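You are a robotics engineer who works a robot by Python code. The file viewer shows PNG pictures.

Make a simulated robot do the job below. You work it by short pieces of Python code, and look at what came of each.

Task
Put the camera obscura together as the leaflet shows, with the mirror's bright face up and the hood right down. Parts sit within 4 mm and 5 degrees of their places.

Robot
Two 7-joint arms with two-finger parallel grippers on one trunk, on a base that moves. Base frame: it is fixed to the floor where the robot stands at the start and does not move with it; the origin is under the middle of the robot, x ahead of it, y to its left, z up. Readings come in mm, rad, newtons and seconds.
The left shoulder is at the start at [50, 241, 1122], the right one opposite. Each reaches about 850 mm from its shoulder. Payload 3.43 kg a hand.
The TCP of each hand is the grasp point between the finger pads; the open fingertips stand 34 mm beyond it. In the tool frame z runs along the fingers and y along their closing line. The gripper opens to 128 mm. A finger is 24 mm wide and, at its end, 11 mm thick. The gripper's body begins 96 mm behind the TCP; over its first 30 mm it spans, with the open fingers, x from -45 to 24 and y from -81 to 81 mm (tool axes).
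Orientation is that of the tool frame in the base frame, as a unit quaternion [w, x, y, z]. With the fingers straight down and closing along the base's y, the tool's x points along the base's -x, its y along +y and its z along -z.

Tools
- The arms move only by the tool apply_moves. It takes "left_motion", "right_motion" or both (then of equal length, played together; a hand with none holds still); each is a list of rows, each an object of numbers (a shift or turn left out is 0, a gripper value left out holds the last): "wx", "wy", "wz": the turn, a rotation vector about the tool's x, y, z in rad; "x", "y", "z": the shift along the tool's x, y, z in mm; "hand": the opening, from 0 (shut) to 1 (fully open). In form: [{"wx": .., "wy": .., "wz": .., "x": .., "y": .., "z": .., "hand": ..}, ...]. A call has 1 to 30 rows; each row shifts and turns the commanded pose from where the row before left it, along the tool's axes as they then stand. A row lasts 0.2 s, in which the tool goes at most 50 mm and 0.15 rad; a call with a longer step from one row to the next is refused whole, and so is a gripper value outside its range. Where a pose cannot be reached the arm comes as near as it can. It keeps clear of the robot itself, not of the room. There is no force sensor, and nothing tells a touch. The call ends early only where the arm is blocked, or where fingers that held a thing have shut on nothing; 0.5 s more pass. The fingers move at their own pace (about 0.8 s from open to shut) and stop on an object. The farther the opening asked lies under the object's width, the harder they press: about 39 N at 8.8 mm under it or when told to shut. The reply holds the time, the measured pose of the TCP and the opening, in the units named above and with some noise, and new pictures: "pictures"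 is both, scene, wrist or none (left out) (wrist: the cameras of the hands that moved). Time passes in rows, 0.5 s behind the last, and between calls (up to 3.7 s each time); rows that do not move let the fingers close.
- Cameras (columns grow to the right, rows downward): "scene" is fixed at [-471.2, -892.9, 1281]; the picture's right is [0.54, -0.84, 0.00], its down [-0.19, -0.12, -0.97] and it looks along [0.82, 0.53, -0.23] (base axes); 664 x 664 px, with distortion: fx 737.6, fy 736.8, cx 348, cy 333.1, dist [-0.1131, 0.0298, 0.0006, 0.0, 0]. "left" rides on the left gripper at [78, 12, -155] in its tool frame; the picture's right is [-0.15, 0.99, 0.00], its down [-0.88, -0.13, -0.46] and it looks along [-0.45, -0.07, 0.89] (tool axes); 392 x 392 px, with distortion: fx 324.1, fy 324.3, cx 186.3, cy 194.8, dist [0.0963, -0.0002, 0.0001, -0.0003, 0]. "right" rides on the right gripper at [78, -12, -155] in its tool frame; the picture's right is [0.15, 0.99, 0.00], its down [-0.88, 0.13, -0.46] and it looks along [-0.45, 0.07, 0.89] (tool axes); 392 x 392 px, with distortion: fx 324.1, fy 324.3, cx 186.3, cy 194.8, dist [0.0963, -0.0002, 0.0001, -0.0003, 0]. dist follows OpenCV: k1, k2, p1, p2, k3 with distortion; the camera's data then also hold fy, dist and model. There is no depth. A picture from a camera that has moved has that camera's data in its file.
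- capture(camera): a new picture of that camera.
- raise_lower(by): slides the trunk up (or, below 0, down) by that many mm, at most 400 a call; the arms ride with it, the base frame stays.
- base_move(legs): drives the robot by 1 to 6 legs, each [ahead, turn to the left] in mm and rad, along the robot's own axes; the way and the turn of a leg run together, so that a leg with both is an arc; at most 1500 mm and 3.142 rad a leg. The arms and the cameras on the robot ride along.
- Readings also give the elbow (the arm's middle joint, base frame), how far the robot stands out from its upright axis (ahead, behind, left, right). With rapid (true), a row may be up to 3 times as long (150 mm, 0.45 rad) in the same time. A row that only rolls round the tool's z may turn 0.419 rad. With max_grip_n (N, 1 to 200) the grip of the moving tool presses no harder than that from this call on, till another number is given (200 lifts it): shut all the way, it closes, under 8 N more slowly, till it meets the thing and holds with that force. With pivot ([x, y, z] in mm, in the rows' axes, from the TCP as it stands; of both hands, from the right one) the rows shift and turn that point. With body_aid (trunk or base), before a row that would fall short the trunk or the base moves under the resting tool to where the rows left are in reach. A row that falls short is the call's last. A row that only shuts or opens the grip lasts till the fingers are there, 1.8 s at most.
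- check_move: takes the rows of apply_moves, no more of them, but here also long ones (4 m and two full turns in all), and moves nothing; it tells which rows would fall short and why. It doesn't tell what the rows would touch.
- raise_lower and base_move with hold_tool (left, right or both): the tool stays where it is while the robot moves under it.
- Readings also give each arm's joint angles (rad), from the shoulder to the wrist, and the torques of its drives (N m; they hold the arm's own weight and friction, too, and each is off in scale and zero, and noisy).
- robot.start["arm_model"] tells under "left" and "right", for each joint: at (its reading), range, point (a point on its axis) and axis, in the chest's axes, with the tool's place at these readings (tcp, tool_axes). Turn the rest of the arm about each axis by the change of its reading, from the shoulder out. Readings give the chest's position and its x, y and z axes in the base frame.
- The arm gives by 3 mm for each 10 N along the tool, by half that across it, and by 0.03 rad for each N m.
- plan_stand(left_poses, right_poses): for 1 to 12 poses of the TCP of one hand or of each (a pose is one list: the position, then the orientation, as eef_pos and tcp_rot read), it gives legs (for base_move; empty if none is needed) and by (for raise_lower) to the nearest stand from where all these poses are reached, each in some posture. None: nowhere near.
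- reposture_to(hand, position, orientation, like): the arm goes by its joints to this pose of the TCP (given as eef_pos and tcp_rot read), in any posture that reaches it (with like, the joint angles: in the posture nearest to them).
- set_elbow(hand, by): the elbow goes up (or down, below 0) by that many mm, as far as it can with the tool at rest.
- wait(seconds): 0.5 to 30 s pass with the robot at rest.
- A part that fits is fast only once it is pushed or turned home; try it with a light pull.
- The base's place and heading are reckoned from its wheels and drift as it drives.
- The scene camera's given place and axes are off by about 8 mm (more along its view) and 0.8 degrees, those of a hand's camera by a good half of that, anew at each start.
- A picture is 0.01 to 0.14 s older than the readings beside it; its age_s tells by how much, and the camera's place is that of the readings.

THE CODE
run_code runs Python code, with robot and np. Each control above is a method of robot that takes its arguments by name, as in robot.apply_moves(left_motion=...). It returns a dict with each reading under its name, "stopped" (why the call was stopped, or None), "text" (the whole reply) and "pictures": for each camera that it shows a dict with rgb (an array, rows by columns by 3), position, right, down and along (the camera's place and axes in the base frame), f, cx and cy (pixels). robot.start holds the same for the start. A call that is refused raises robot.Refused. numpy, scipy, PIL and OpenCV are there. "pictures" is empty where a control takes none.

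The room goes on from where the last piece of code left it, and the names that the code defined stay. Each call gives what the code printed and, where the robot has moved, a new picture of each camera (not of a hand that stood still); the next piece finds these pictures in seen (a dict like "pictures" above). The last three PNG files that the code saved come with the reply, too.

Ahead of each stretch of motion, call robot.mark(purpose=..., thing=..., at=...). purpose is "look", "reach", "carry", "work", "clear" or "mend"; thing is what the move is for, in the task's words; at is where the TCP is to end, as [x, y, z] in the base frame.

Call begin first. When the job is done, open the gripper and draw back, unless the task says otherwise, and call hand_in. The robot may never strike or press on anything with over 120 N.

Request:
begin()

```text
The code runs in /workdir/runs/start0.
time: 0.0
left_eef_pos: [353.0, 120.7, 1188.2]
left_tcp_rot: [0.001, 0.001, 1.0, -0.001]
left_opening: 127.7
left_joint angles: [2.176, 0.511, -1.333, 1.646, 2.197, -2.011, 1.344]
left_joint torques: [10.86, -0.34, 5.04, -2.62, 0.0, 0.03, 0.02]
left_elbow: [277.4, 375.0, 1285.8]
right_eef_pos: [330.4, -171.7, 1163.4]
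right_tcp_rot: [0.001, 0.001, 1.0, 0.0]
right_opening: 128.0
right_joint angles: [2.138, 0.71, -1.306, 1.85, -0.925, 2.011, -1.792]
right_joint torques: [9.44, -1.91, 5.0, -3.15, -0.09, -0.15, 0.09]
right_elbow: [256.3, -429.3, 1259.0]
trunk travel left (down, up): [-293.0, 108.0]
robot x, y, heading: [2.9, 0.7, 0.002]
stands out: [398.0, 280.0, 442.0, 495.0]
chest position: [-0.9, 0.6, 1121.8]
chest axes: [[1.0, 0.0, 0.0], [0.0, 1.0, 0.0], [0.0, 0.0, 1.0]]
at 0 s; pictures: scene, right, left
```

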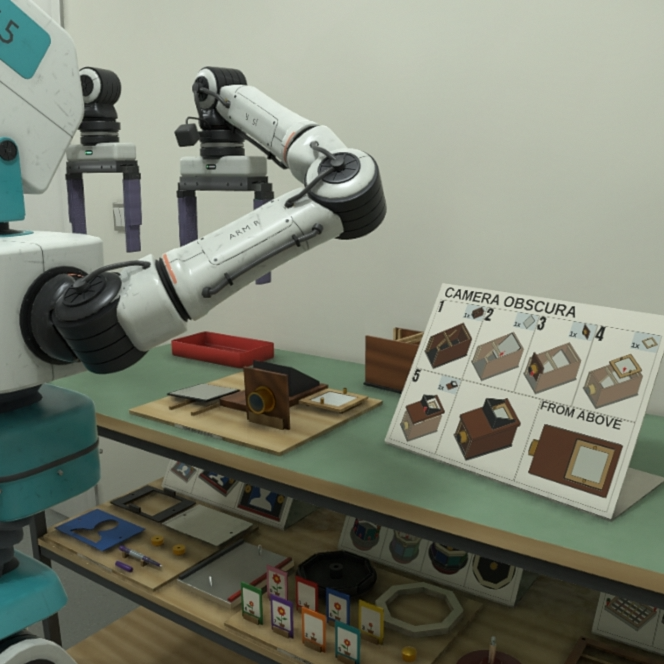

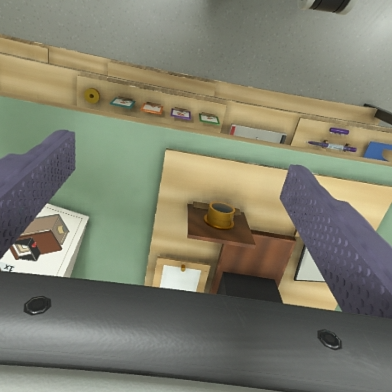

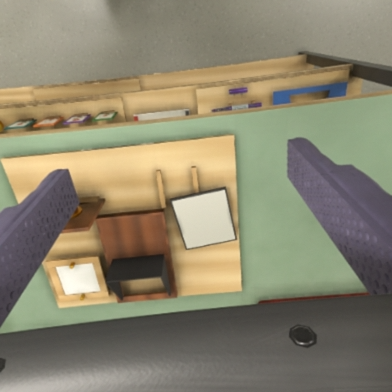

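```python
from PIL import Image
import cv2, json
print(robot.start.keys())
for k,v in robot.start.items():
    if k not in ('pictures','text'): print(k, v)
P=robot.start['pictures']
for k,v in P.items():
    print(k,{a:b for a,b in v.items() if a!='rgb'})
def crop(p,box,s,name):
    im=Image.fromarray(p['rgb'] if isinstance(p,dict) else p).crop(box)
    im=im.resize((int(im.width*s),int(im.height*s)),Image.LANCZOS); im.save(name)
crop(P['scene'],(380,270,664,530),4,'a.png')
crop(P['scene'],(120,310,440,470),4,'b.png')
```

```text
dict_keys(['stopped', 'text', 'time', 'left_eef_pos', 'left_tcp_rot', 'left_opening', 'left_joint angles', 'left_joint torques', 'left_elbow', 'right_eef_pos', 'right_tcp_rot', 'right_opening', 'right_joint angles', 'right_joint torques', 'right_elbow', 'trunk travel left (down, up)', 'robot x, y, heading', 'stands out', 'chest position', 'chest axes', 'pictures', 'arm_model'])
stopped None
time 0.0
left_eef_pos [353.0, 120.7, 1188.2]
left_tcp_rot [0.001, 0.001, 1.0, -0.001]
left_opening 127.7
left_joint angles [2.176, 0.511, -1.333, 1.646, 2.197, -2.011, 1.344]
left_joint torques [10.86, -0.34, 5.04, -2.62, 0.0, 0.03, 0.02]
left_elbow [277.4, 375.0, 1285.8]
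right_eef_pos [330.4, -171.7, 1163.4]
right_tcp_rot [0.001, 0.001, 1.0, 0.0]
right_opening 128.0
right_joint angles [2.138, 0.71, -1.306, 1.85, -0.925, 2.011, -1.792]
right_joint torques [9.44, -1.91, 5.0, -3.15, -0.09, -0.15, 0.09]
right_elbow [256.3, -429.3, 1259.0]
trunk travel left (down, up) [-293.0, 108.0]
robot x, y, heading [2.9, 0.7, 0.002]
stands out [398.0, 280.0, 442.0, 495.0]
chest position [-0.9, 0.6, 1121.8]
chest axes [[1.0, 0.0, 0.0], [0.0, 1.0, 0.0], [0.0, 0.0, 1.0]]
arm_model {'left': {'at': [2.17695, 0.51225, -1.33413, 1.64637, 2.19789, -2.0101, 1.34443], 'range': [[-1.15192, 2.96706], [-0.40143, 2.56563], [-2.56563, 2.56563], [0.03491, 2.51327], [-2.86234, 2.86234], [-2.00713, 2.00713], [-3.00197, 3.00197]], 'point': [[50.0, 176.7, 0.0], [50.0, 241.1, 0.0], [116.6, 286.7, 46.2], [277.2, 376.1, 163.2], [311.4, 300.0, 214.7], [352.9, 120.0, 301.4], [352.8, 120.0, 246.4]], 'axis': [[0.0, -1.0, 0.0], [-0.5698, 0.0, 0.8218], [-0.7163, -0.4901, -0.4966], [0.6483, -0.2043, -0.7334], [-0.2032, 0.8819, -0.4253], [-0.9746, -0.224, 0.001], [0.001, 0.0003, 1.0]], 'slides': [False, False, False, False, False, False, False], 'tcp': [352.6, 120.0, 65.4], 'tool_axes': [[-1.0, 0.0004, 0.001], [0.0004, 1.0, -0.0003], [-0.001, -0.0003, -1.0]]}, 'right': {'at': [2.13733, 0.7107, -1.30533, 1.84953, -0.9245, 2.00992, -1.79298], 'range': [[-1.15192, 2.96706], [-0.40143, 2.56563], [-2.56563, 2.56563], [0.03491, 2.51327], [-2.86234, 2.86234], [-2.00713, 2.00713], [-3.00197, 3.00197]], 'point': [[50.0, -176.8, 0.0], [50.0, -241.2, 0.0], [109.5, -301.8, 37.8], [256.0, -428.7, 137.3], [289.6, -352.5, 189.1], [330.2, -172.5, 275.9], [330.3, -172.4, 220.9]], 'axis': [[0.0, -1.0, 0.0], [0.5367, 0.0, -0.8437], [0.6395, -0.6523, 0.4068], [-0.6624, -0.1989, 0.7223], [0.1992, 0.8827,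 0.4257], [-0.9755, 0.2202, -0.0001], [0.0003, 0.0006, -1.0]], 'slides': [False, False, False, False, False, False, False], 'tcp': [330.3, -172.3, 39.9], 'tool_axes': [[-1.0, -0.0001, -0.0003], [-0.0001, 1.0, 0.0006], [0.0003, 0.0006, -1.0]]}}
scene {'position': array([-471.2, -892.9, 1281. ]), 'right': array([ 0.542 , -0.8404,  0.    ]), 'down': array([-0.1938, -0.125 , -0.973 ]), 'along': array([ 0.8177,  0.5274, -0.2306]), 'f': 737.6, 'cx': 348.0, 'cy': 333.1, 'fy': 736.8, 'dist': array([-0.1131,  0.0298,  0.0006,  0.    ,  0.    ]), 'model': 'radial', 'age_s': 0.084}
right {'position': array([ 253.3, -183.6, 1317.3]), 'right': array([-1.457e-01,  9.893e-01,  5.000e-04]), 'down': array([0.8805, 0.1294, 0.456 ]), 'along': array([ 0.4511,  0.0669, -0.89  ]), 'f': 324.1, 'cx': 186.3, 'cy': 194.8, 'fy': 324.3, 'dist': array([ 0.0963, -0.0002,  0.0001, -0.0003,  0.    ]), 'model': 'radial', 'age_s': 0.037}
left {'position': array([ 276.3,  130.8, 1342.3]), 'right': array([1.460e-01, 9.893e-01, 5.000e-04]), 'down': array([ 0.8812, -0.1302,  0.4543]), 'along': array([ 0.4495, -0.066 , -0.8909]), 'f': 324.1, 'cx': 186.3, 'cy': 194.8, 'fy': 324.3, 'dist': array([ 0.0963, -0.0002,  0.0001, -0.0003,  0.    ]), 'model': 'radial', 'age_s': 0.017}
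at 0 s; pictures: a.png, b.png
```

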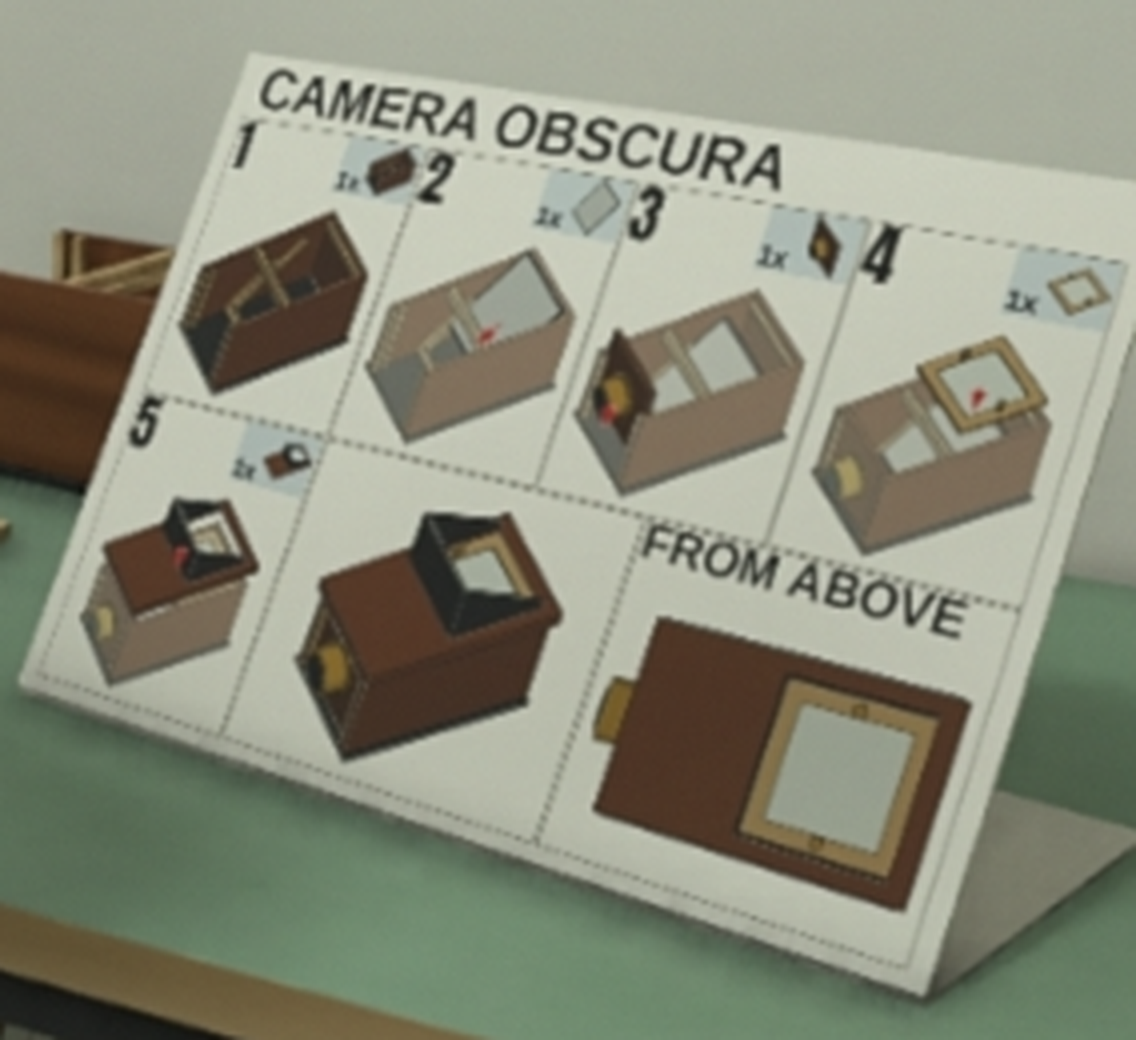

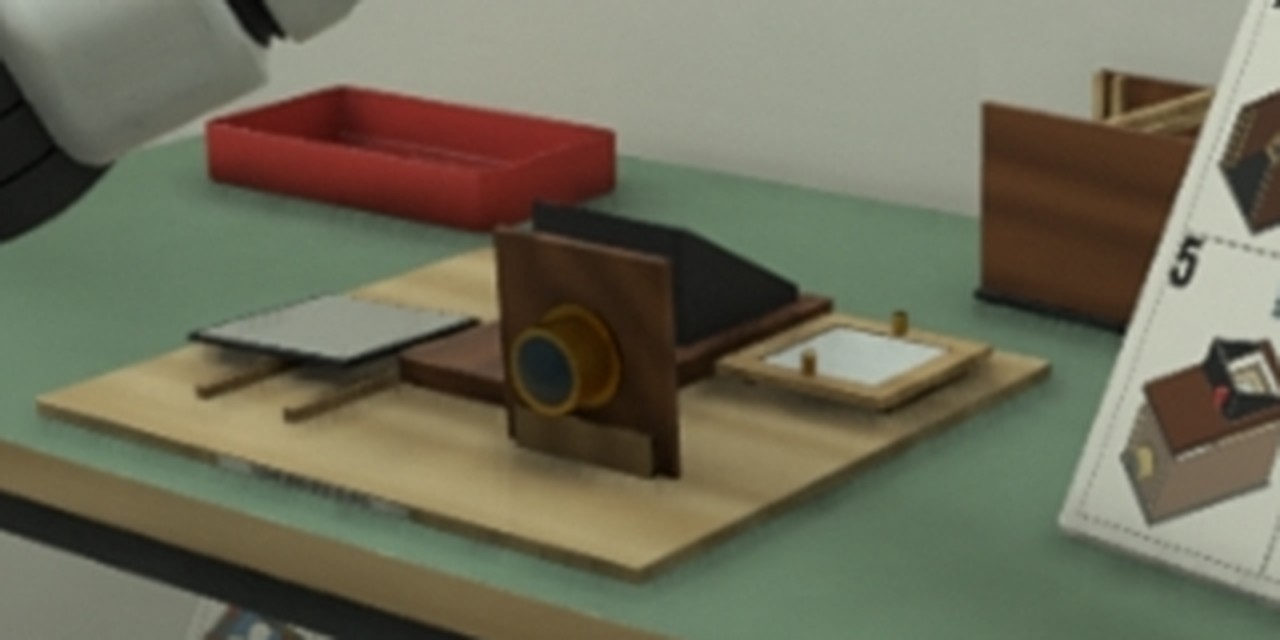

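```python
def avg(cam,n=8):
    ps=[robot.capture(camera=cam)['pictures'][cam] for i in range(n)]
    p=dict(ps[-1]); p['rgb']=np.mean([q['rgb'].astype(float) for q in ps],0).round().astype(np.uint8)
    for k in ('position','right','down','along'): p[k]=np.mean([q[k] for q in ps],0)
    return p
S0=avg('scene',12); L0=avg('left'); R0=avg('right')
src=np.float32([[380+250/4,270+52/4],[380+1180/4,270+190/4],[380+928/4,270+997/4],[380+20/4,270+686/4]])
W,H=1800,1260
M=cv2.getPerspectiveTransform(src,np.float32([[0,0],[W,0],[W,H],[0,H]]))
lf=cv2.warpPerspective(S0['rgb'],M,(W,H),flags=cv2.INTER_LANCZOS4)
Image.fromarray(lf[100:720,:]).save('a.png')
Image.fromarray(lf[650:,:]).save('b.png')
crop(L0,(0,120,270,330),4.5,'c.png')
```

```text
at 0 s; pictures: a.png, b.png, c.png
```

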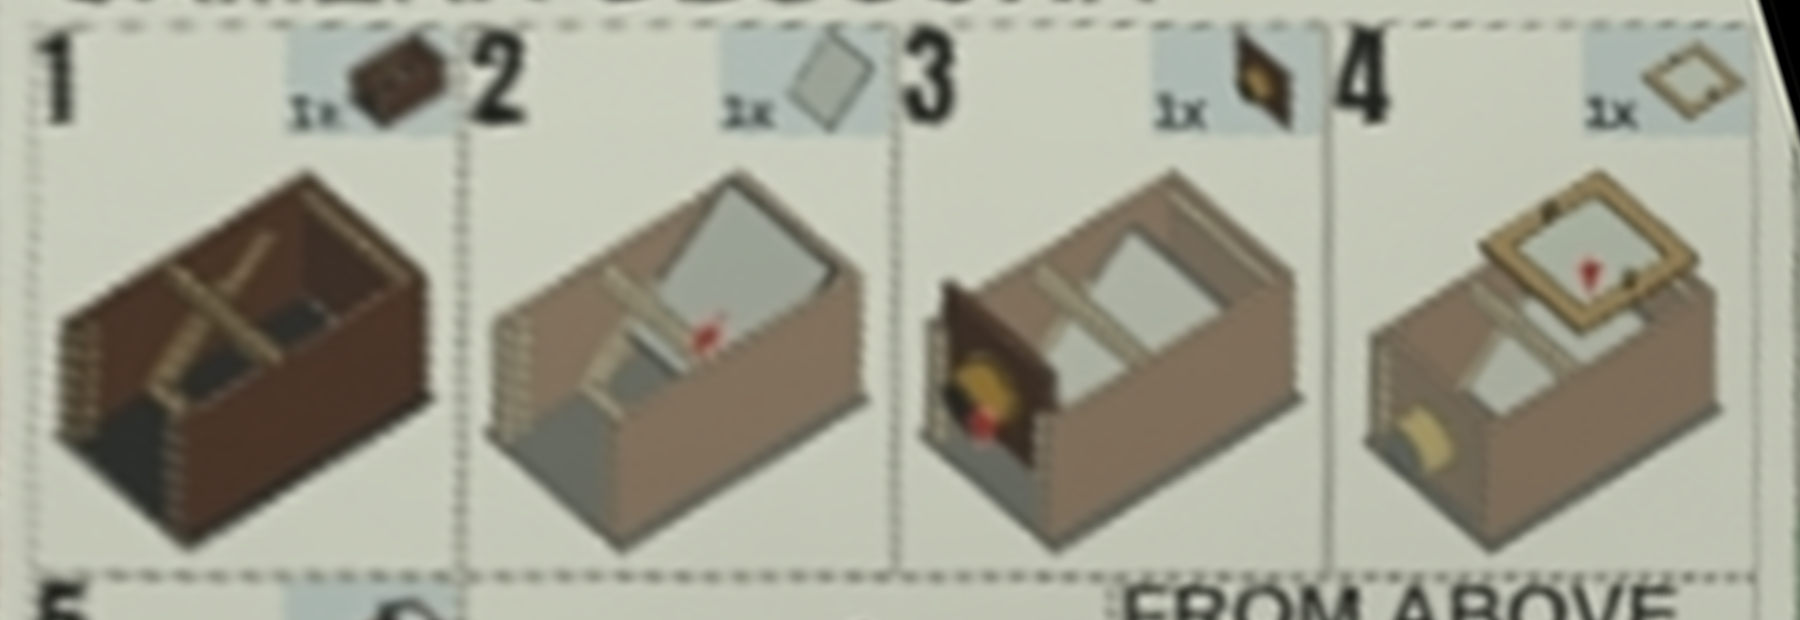

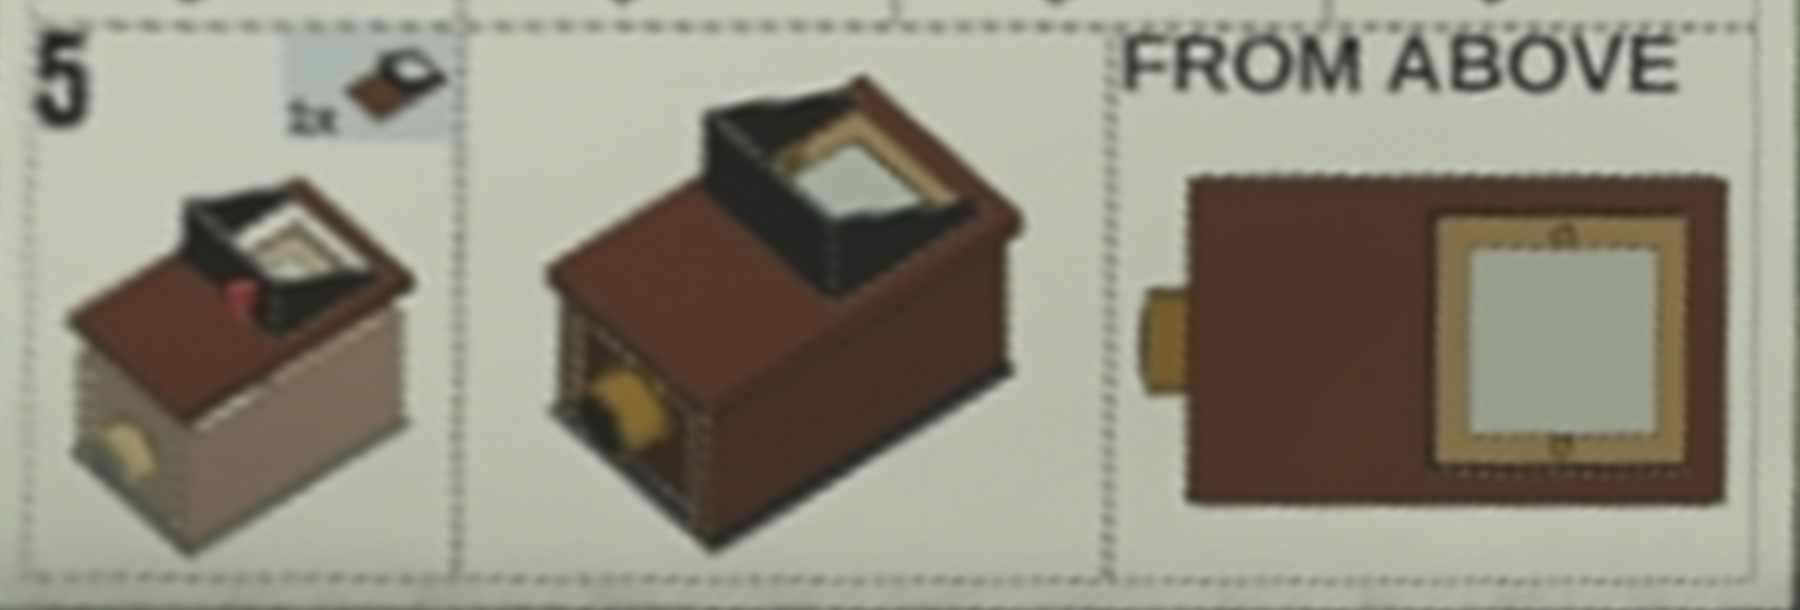

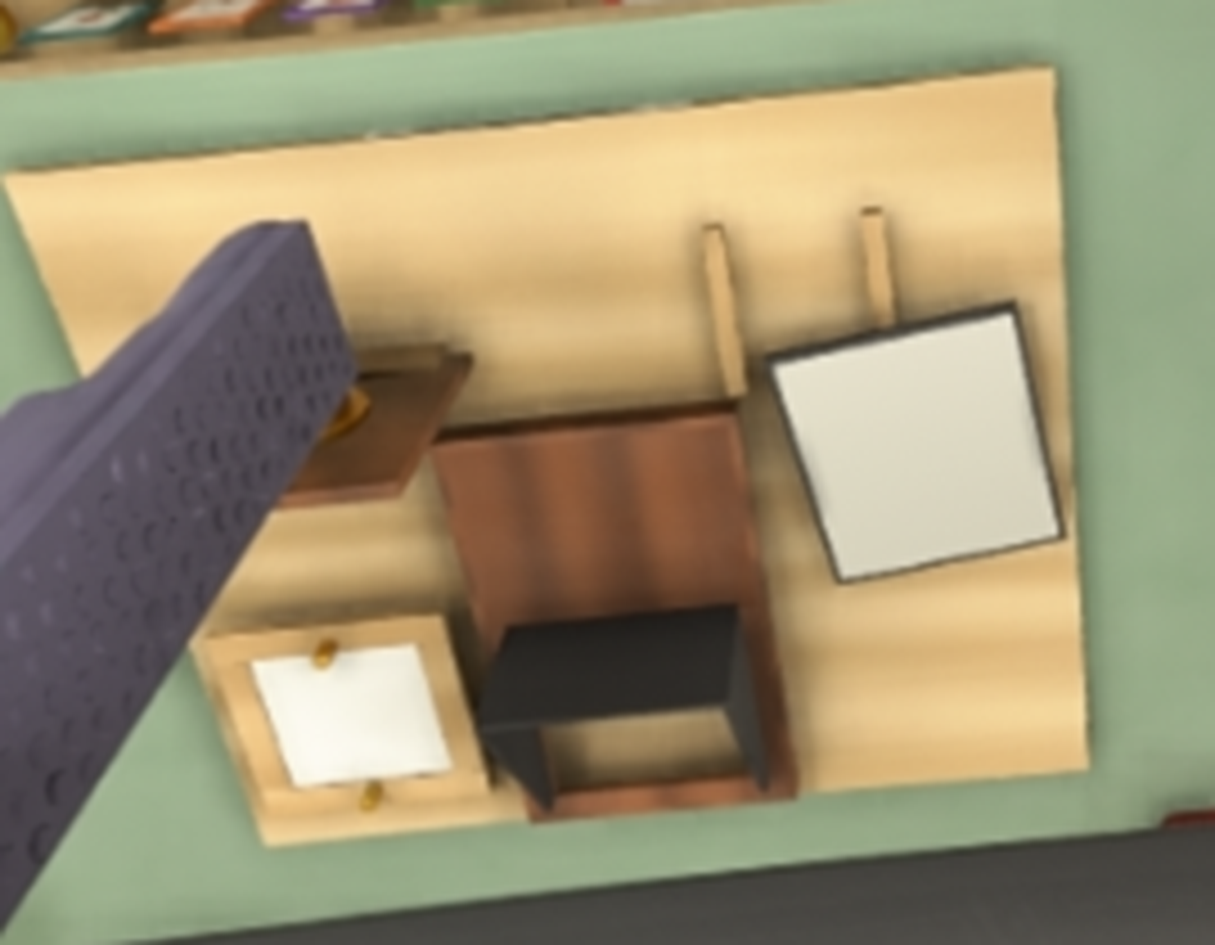

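```python
from scipy.spatial.transform import Rotation as Rot, Slerp
from scipy.optimize import least_squares
np.set_printoptions(precision=2,suppress=True,linewidth=150)
def KD(p): return np.array([[p['f'],0,p['cx']],[0,p['fy'],p['cy']],[0,0,1.]]),np.array(p['dist'],float)
def CR(p): 
    R=np.stack([p['right'],p['down'],p['along']],1); u,s,vt=np.linalg.svd(R); return u@vt
def ray(p,uv):
    K,D=KD(p); n=cv2.undistortPoints(np.array([[uv]],float),K,D)[0,0]
    d=CR(p)@np.array([n[0],n[1],1]); return np.array(p['position'],float),d/np.linalg.norm(d)
def proj(p,X):
    K,D=KD(p); X=np.atleast_2d(np.array(X,float)); Xc=(X-p['position'])@CR(p)
    return cv2.projectPoints(Xc,np.zeros(3),np.zeros(3),K,D)[0][:,0]
def onz(p,uv,z):
    o,d=ray(p,uv); return o+d*(z-o[2])/d[2]
def tri(*obs):
    A=np.zeros((3,3));b=np.zeros(3);rs=[]
    for p,uv in obs:
        o,d=ray(p,uv);M=np.eye(3)-np.outer(d,d);A+=M;b+=M@o;rs.append((o,M))
    X=np.linalg.solve(A,b); return X,np.array([np.linalg.norm(M@(X-o)) for o,M in rs])
def uc(box,s):
    return lambda x,y:(box[0]+(x+0.5)/s-0.5,box[1]+(y+0.5)/s-0.5)
crop(R0,(130,130,392,320),5,'a.png')
crop(S0,(120,345,290,460),8,'b.png')
crop(S0,(270,315,440,460),8,'c.png')
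```

```text
at 0 s; pictures: a.png, b.png, c.png
```

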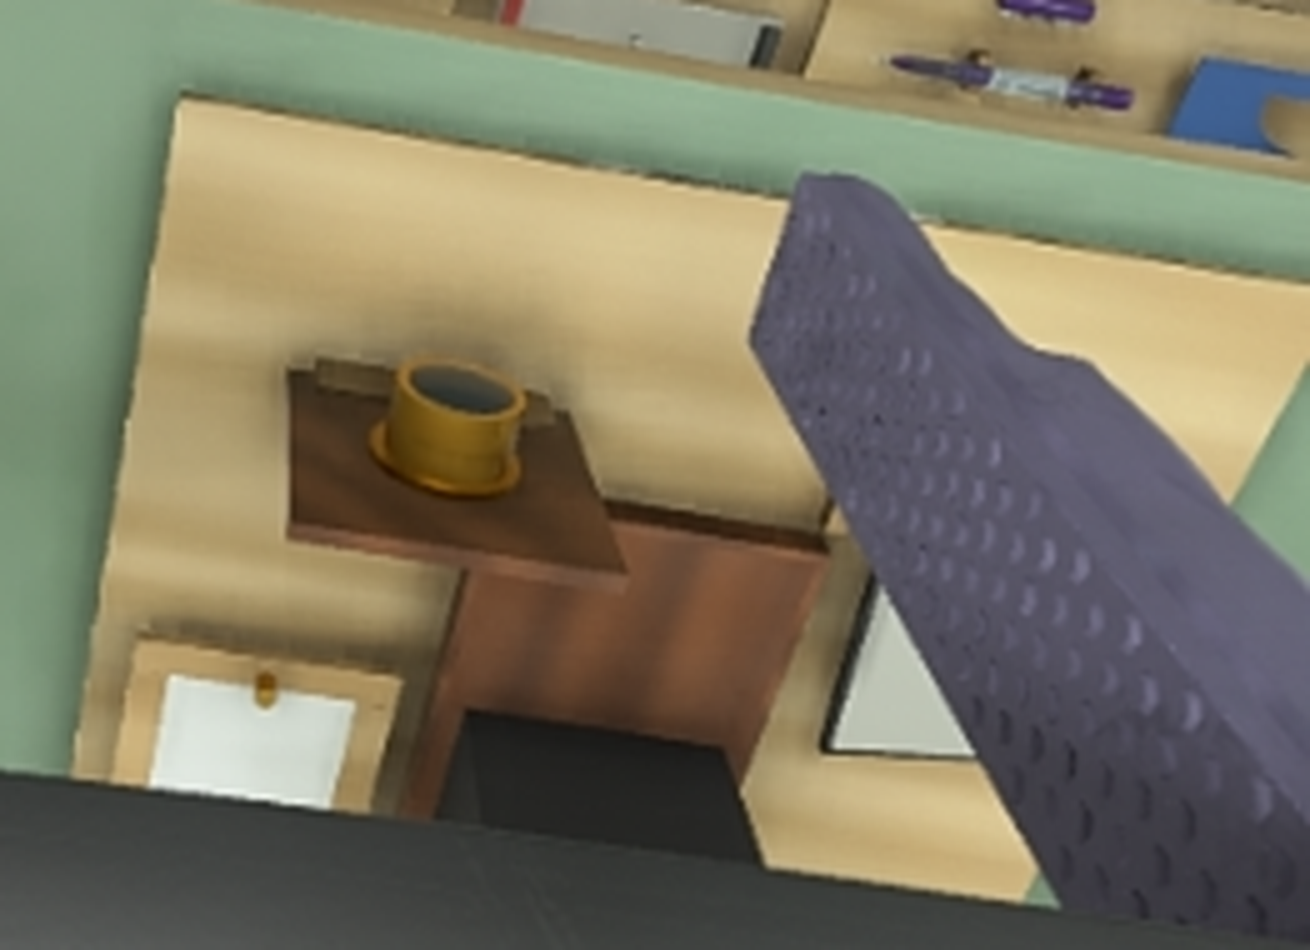

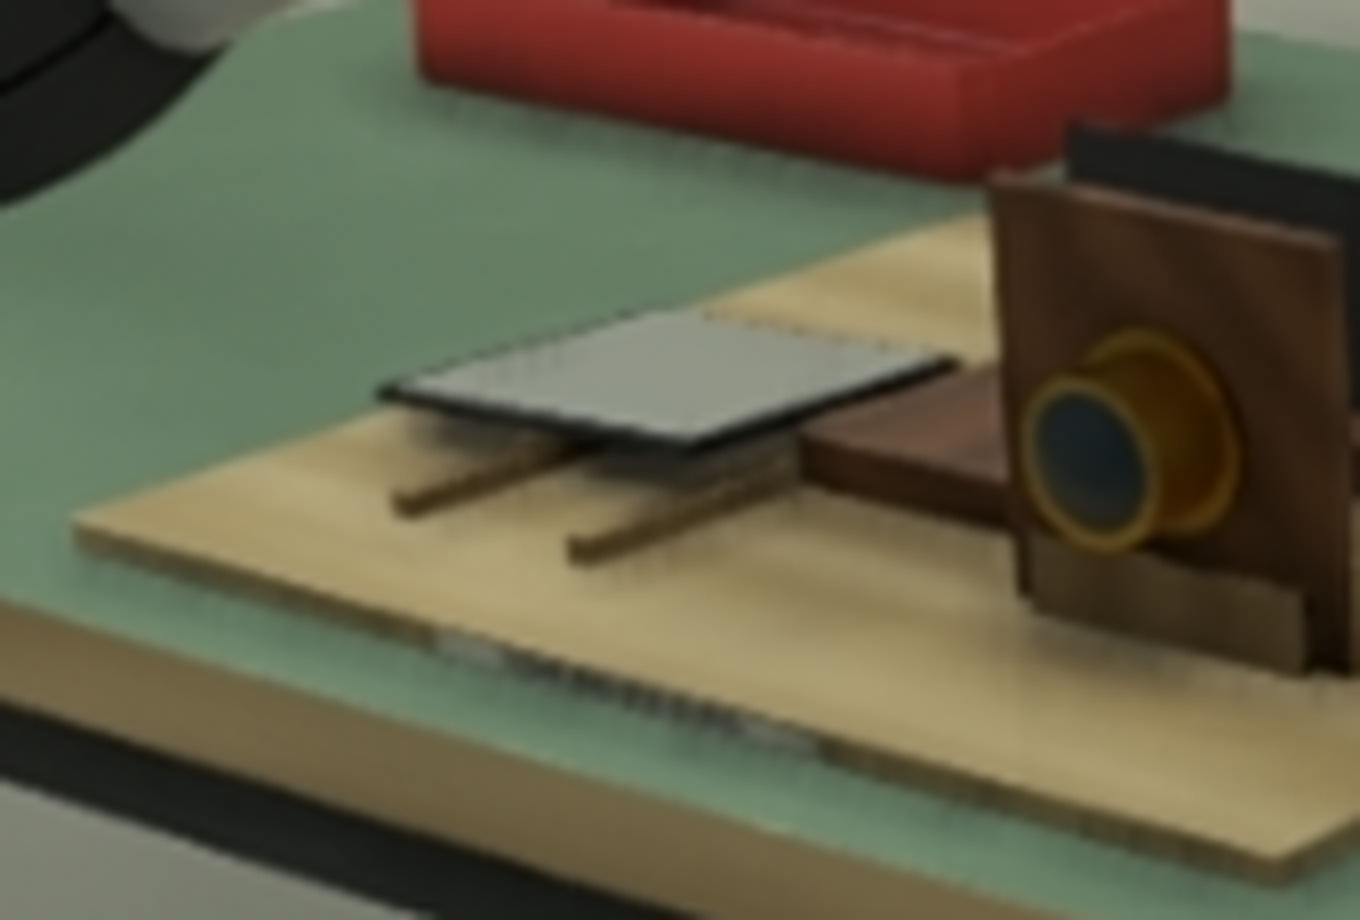

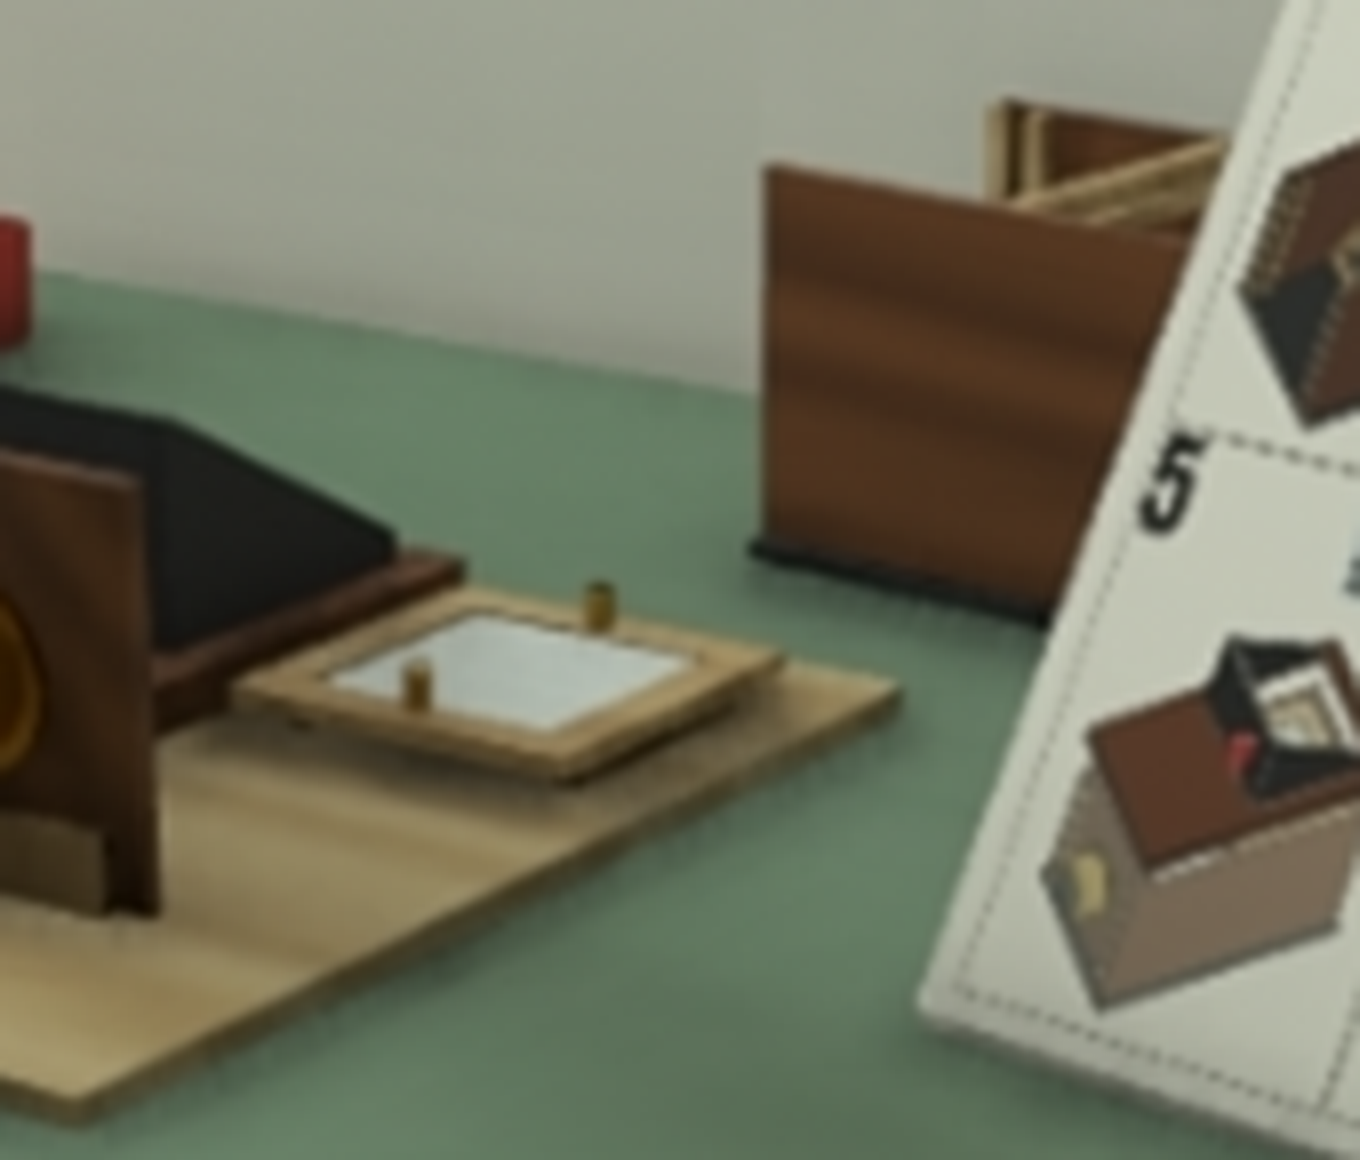

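```python
l=uc((0,120),4.5); r=uc((130,130),5); s1=uc((120,345),8); s2=uc((270,315),8)
pts={
'tray_near_right':[(L0,l(3,175)),(R0,r(178,98)),(S0,s1(1280,860))],
'tray_near_left':[(L0,l(1053,68)),(S0,s1(72,520))],
'tray_far_right':[(L0,l(266,848)),(S0,s2(900,684))],
'mir_nr':[(L0,l(766,357)),(S0,s1(692,440))],
'mir_nl':[(L0,l(1017,302)),(S0,s1(378,385))],
'mir_fl':[(L0,l(1066,539)),(S0,s1(660,307))],
'mir_fr':[(L0,l(838,584)),(S0,s1(960,355)),(R0,r(826,753))],
'lens_tl':[(L0,l(402,490)),(R0,r(627,580)),(S0,s1(998,175))],
'lens_tr':[(R0,r(290,531)),(S0,s1(1338,238))],
'hood_nl':[(L0,l(735,413)),(R0,r(828,552))],
'hood_nl_s':[(L0,l(735,413)),(R0,r(828,552)),(S0,s1(800,430))],
'hood_fr':[(L0,l(530,824)),(S0,s2(463,558))],
'hood_top_l':[(L0,l(724,706)),(S0,s1(1070,122))],
'hood_top_r':[(L0,l(478,725)),(S0,s2(165,420))],
'scr_nl':[(L0,l(443,617)),(R0,r(402,680)),(S0,s2(232,686))],
'scr_nr':[(L0,l(203,640)),(R0,r(135,643)),(S0,s2(562,764))],
'scr_fl':[(L0,l(488,788)),(S0,s2(468,587))],
'scr_fr':[(L0,l(262,808)),(S0,s2(785,652))],
'knob_n':[(L0,l(322,660)),(R0,r(265,697)),(S0,s2(417,664))],
'knob_f':[(L0,l(369,803)),(S0,s2(599,585))],
}
for k,v in pts.items(): print(k,*tri(*v))
```

```text
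tray_near_right [ 423.13 -193.18  820.37] [ 9.19  5.61 11.97]
tray_near_left [436.88 191.35 810.28] [9.02 9.02]
tray_far_right [ 745.15 -199.97  824.9 ] [14.99 14.99]
mir_nr [528.02  69.05 831.11] [10.67 10.67]
mir_nl [520.13 169.   828.37] [10.61 10.61]
mir_fl [636.   180.7  819.83] [13.41 13.41]
mir_fr [646.99  83.57 824.53] [11.51 16.05  7.57]
lens_tl [514.81 -44.47 923.66] [10.41  5.6  13.83]
lens_tr [ 516.9  -136.66  916.09] [7.88 7.88]
hood_nl [549.59  49.48 850.95] [0.72 0.72]
hood_nl_s [553.5   54.98 832.6 ] [10.21  6.09 13.73]
hood_fr [739.46 -73.29 837.3 ] [15.05 15.05]
hood_top_l [638.62  37.83 894.98] [14.42 14.42]
hood_top_r [633.72 -57.49 895.61] [13.31 13.31]
scr_nl [629.12 -83.11 836.  ] [11.33  6.75 16.73]
scr_nr [ 623.95 -182.37  837.68] [11.22  7.74 17.58]
scr_fl [718.51 -88.11 836.31] [13.58 13.58]
scr_fr [ 710.73 -186.51  839.01] [13.49 13.49]
knob_n [ 634.35 -132.96  848.65] [10.24  6.41 15.69]
knob_f [ 707.27 -134.96  848.26] [13.72 13.72]
at 0 s; pictures: none, as the robot has not moved
```

```python
def q2R(q): return Rot.from_quat([q[1],q[2],q[3],q[0]]).as_matrix()
def R2q(R): q=Rot.from_matrix(R).as_quat(); return [q[3],q[0],q[1],q[2]]
def draw(p,box,s,name,polys=(),pts=(),gain=1):
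    im=Image.fromarray(p['rgb']).crop(box); im=np.array(im.resize((int(im.width*s),int(im.height*s)),Image.LANCZOS))
    if gain!=1: im=(255*(im/255.)**(1/gain)).astype(np.uint8)
    cols=[(255,0,0),(0,255,255),(255,0,255),(0,0,255),(0,255,0),(255,255,0)]
    f=lambda X:((proj(p,X)-np.array(box[:2])+0.5)*s-0.5)
    for i,pl in enumerate(polys):
        pl=np.array(pl,float); 
        dense=np.concatenate([np.linspace(pl[j],pl[j+1],8) for j in range(len(pl)-1)])
        cv2.polylines(im,[np.round(f(dense)*16).astype(np.int32)],False,cols[i%6],1,cv2.LINE_AA,4)
    for X in pts:
        u=f(X)[0]; cv2.circle(im,(int(round(u[0])),int(round(u[1]))),3,(255,0,0),-1)
    if name: Image.fromarray(im).save(name)
    return im
def fingerpolys(pos,R,op):
    out=[]
    for sg in (1,-1):
        a,b=sg*op/2,sg*(op/2+11)
        out.append(np.array([[12,a,-60],[12,a,34],[12,b,34],[-12,b,34],[-12,a,34],[12,a,34],[-12,a,34],[-12,a,-60]])@R.T+pos)
    return out
st=robot.start
fl=fingerpolys(st['left_eef_pos'],q2R(st['left_tcp_rot']),128); fr=fingerpolys(st['right_eef_pos'],q2R(st['right_tcp_rot']),128)
draw(S0,(50,120,300,300),5,'a.png',fl+fr,gain=1.4)
draw(L0,(0,100,392,392),3.3,'b.png',fl)
draw(R0,(0,100,392,392),3.3,'c.png',fr)
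```

```text
at 0 s; pictures: a.png, b.png, c.png
```

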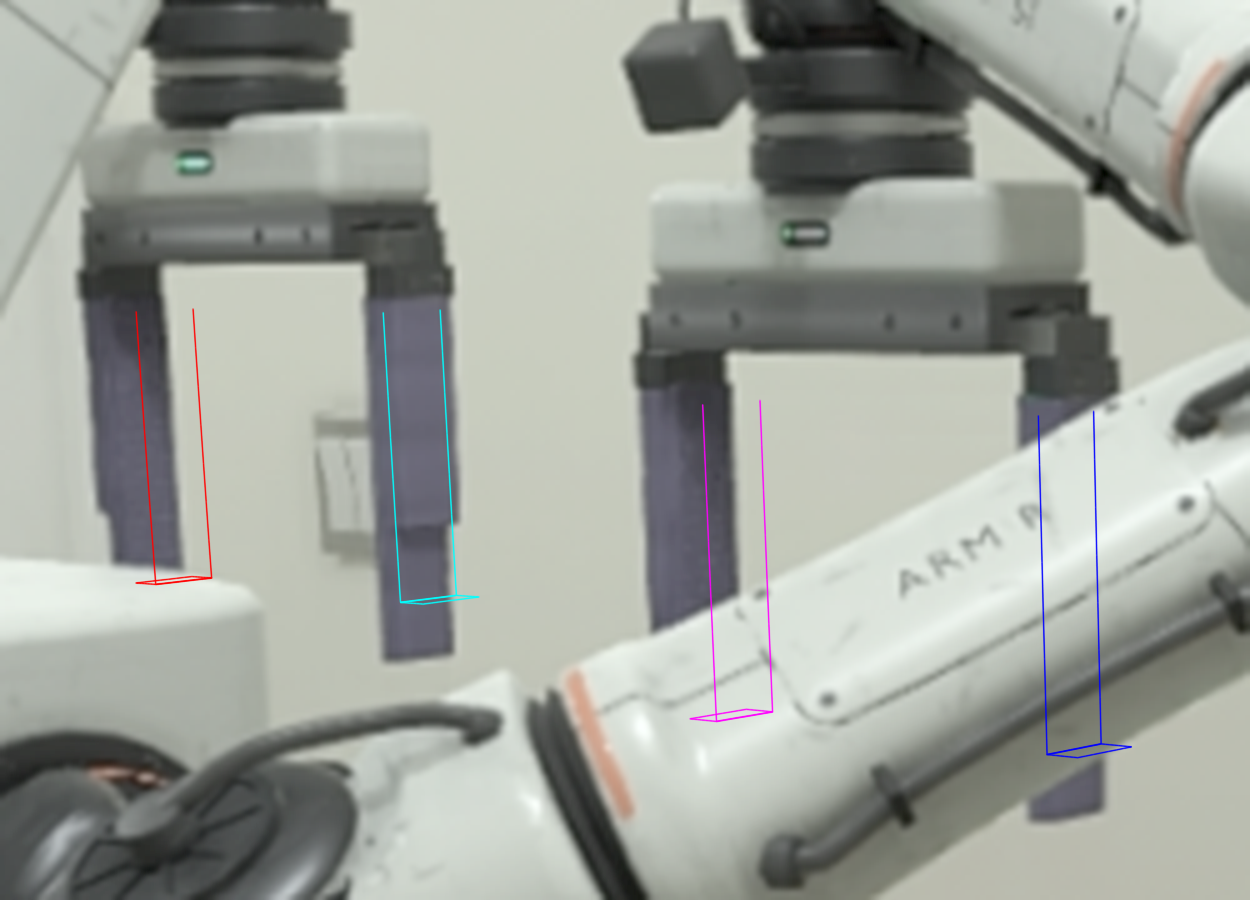

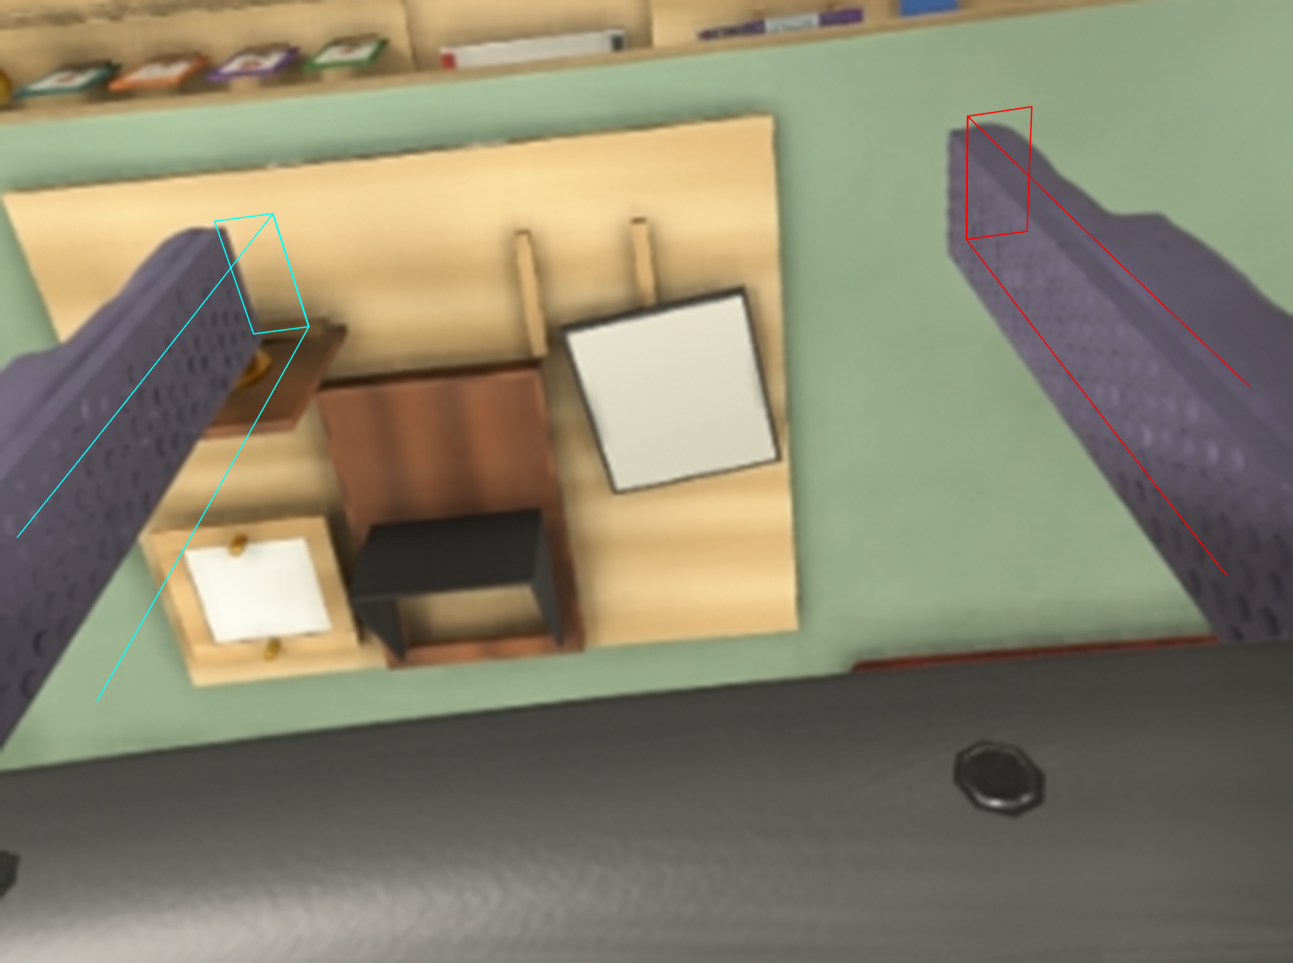

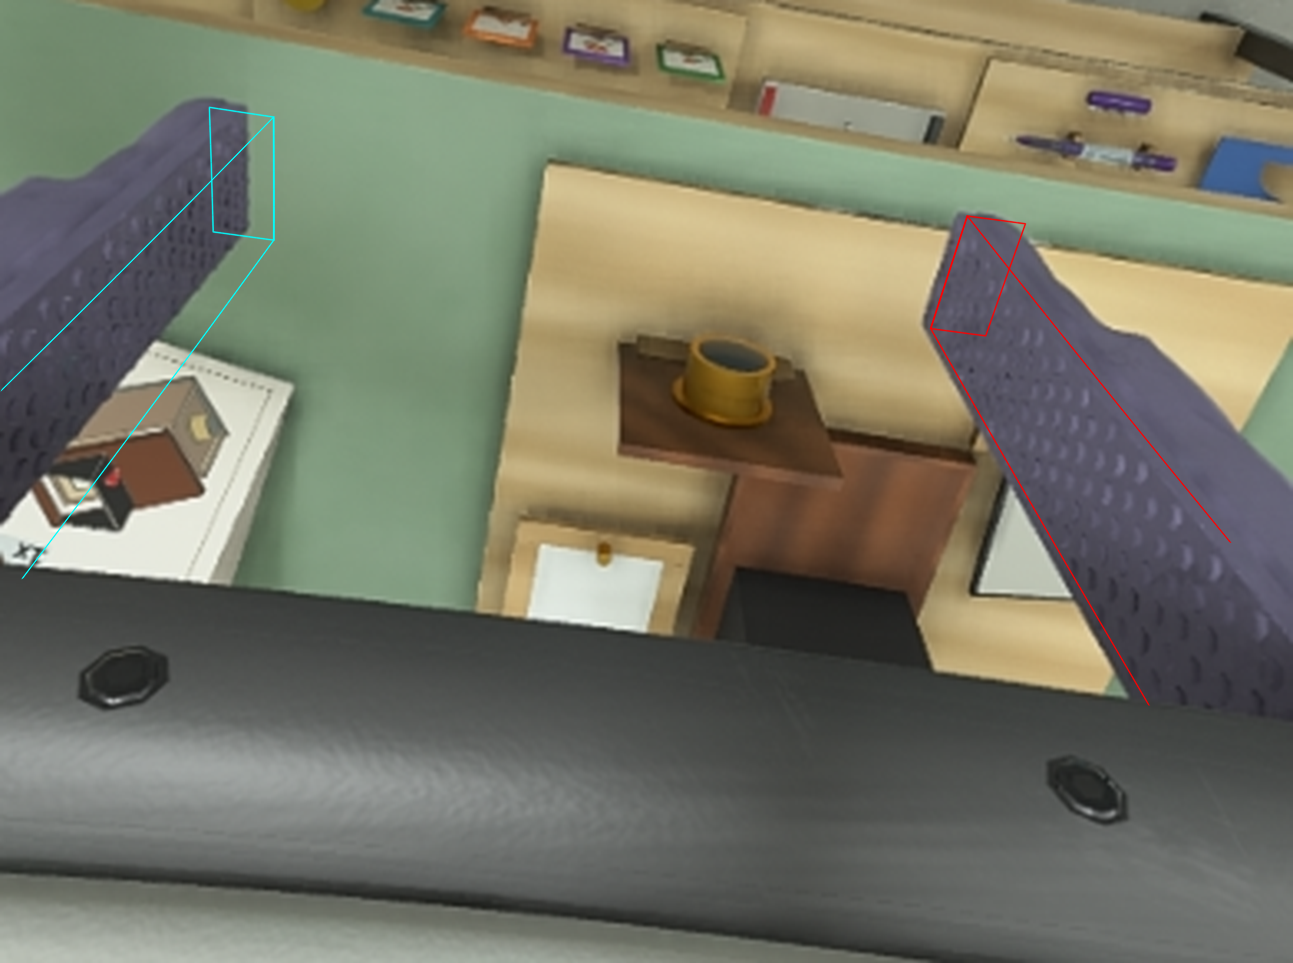

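```python
def avgfull(cam,n=8):
    rs=[robot.capture(camera=cam) for i in range(n)]
    ps=[x['pictures'][cam] for x in rs]
    p=dict(ps[-1]); p['rgb']=np.mean([q['rgb'].astype(float) for q in ps],0).round().astype(np.uint8)
    for k in ('position','right','down','along'): p[k]=np.mean([q[k] for q in ps],0)
    p['cam']=cam
    return p,rs
p,rs=avgfull('left',4)
print(rs[0].keys()); print(rs[0]['text'])
for x in rs: print(x['pictures']['left']['position'],x['pictures']['left']['along']*1000, x.get('left_eef_pos'))
print(L0['position'],R0['position'])
print(onz(S0,s2(750,555),800),onz(S0,s2(1040,630),800))
crop(L0,(0,155,110,265),6,'a1.png');crop(L0,(270,125,380,235),6,'a2.png');crop(R0,(0,115,110,225),6,'a3.png');crop(R0,(260,150,370,260),6,'a4.png')
im=np.vstack([np.hstack([np.array(Image.open(f'a{i}.png')) for i in ii]) for ii in ((1,2),(3,4))])
import os
for i in range(1,5): os.remove(f'a{i}.png')
Image.fromarray(im).save('a.png')
```

```text
dict_keys(['stopped', 'text', 'taken', 'pictures'])
taken
[ 276.3  130.8 1342.3] [ 449.5  -66.  -890.9] None
[ 276.3  130.8 1342.3] [ 449.5  -66.  -890.9] None
[ 276.3  130.8 1342.3] [ 449.5  -66.  -890.9] None
[ 276.3  130.8 1342.3] [ 449.5  -66.  -890.9] None
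[ 276.3  130.8 1342.3] [ 253.3 -183.6 1317.3]
[846.22 -83.15 800.  ] [ 830.91 -182.23  800.  ]
at 0 s; pictures: a.png
```

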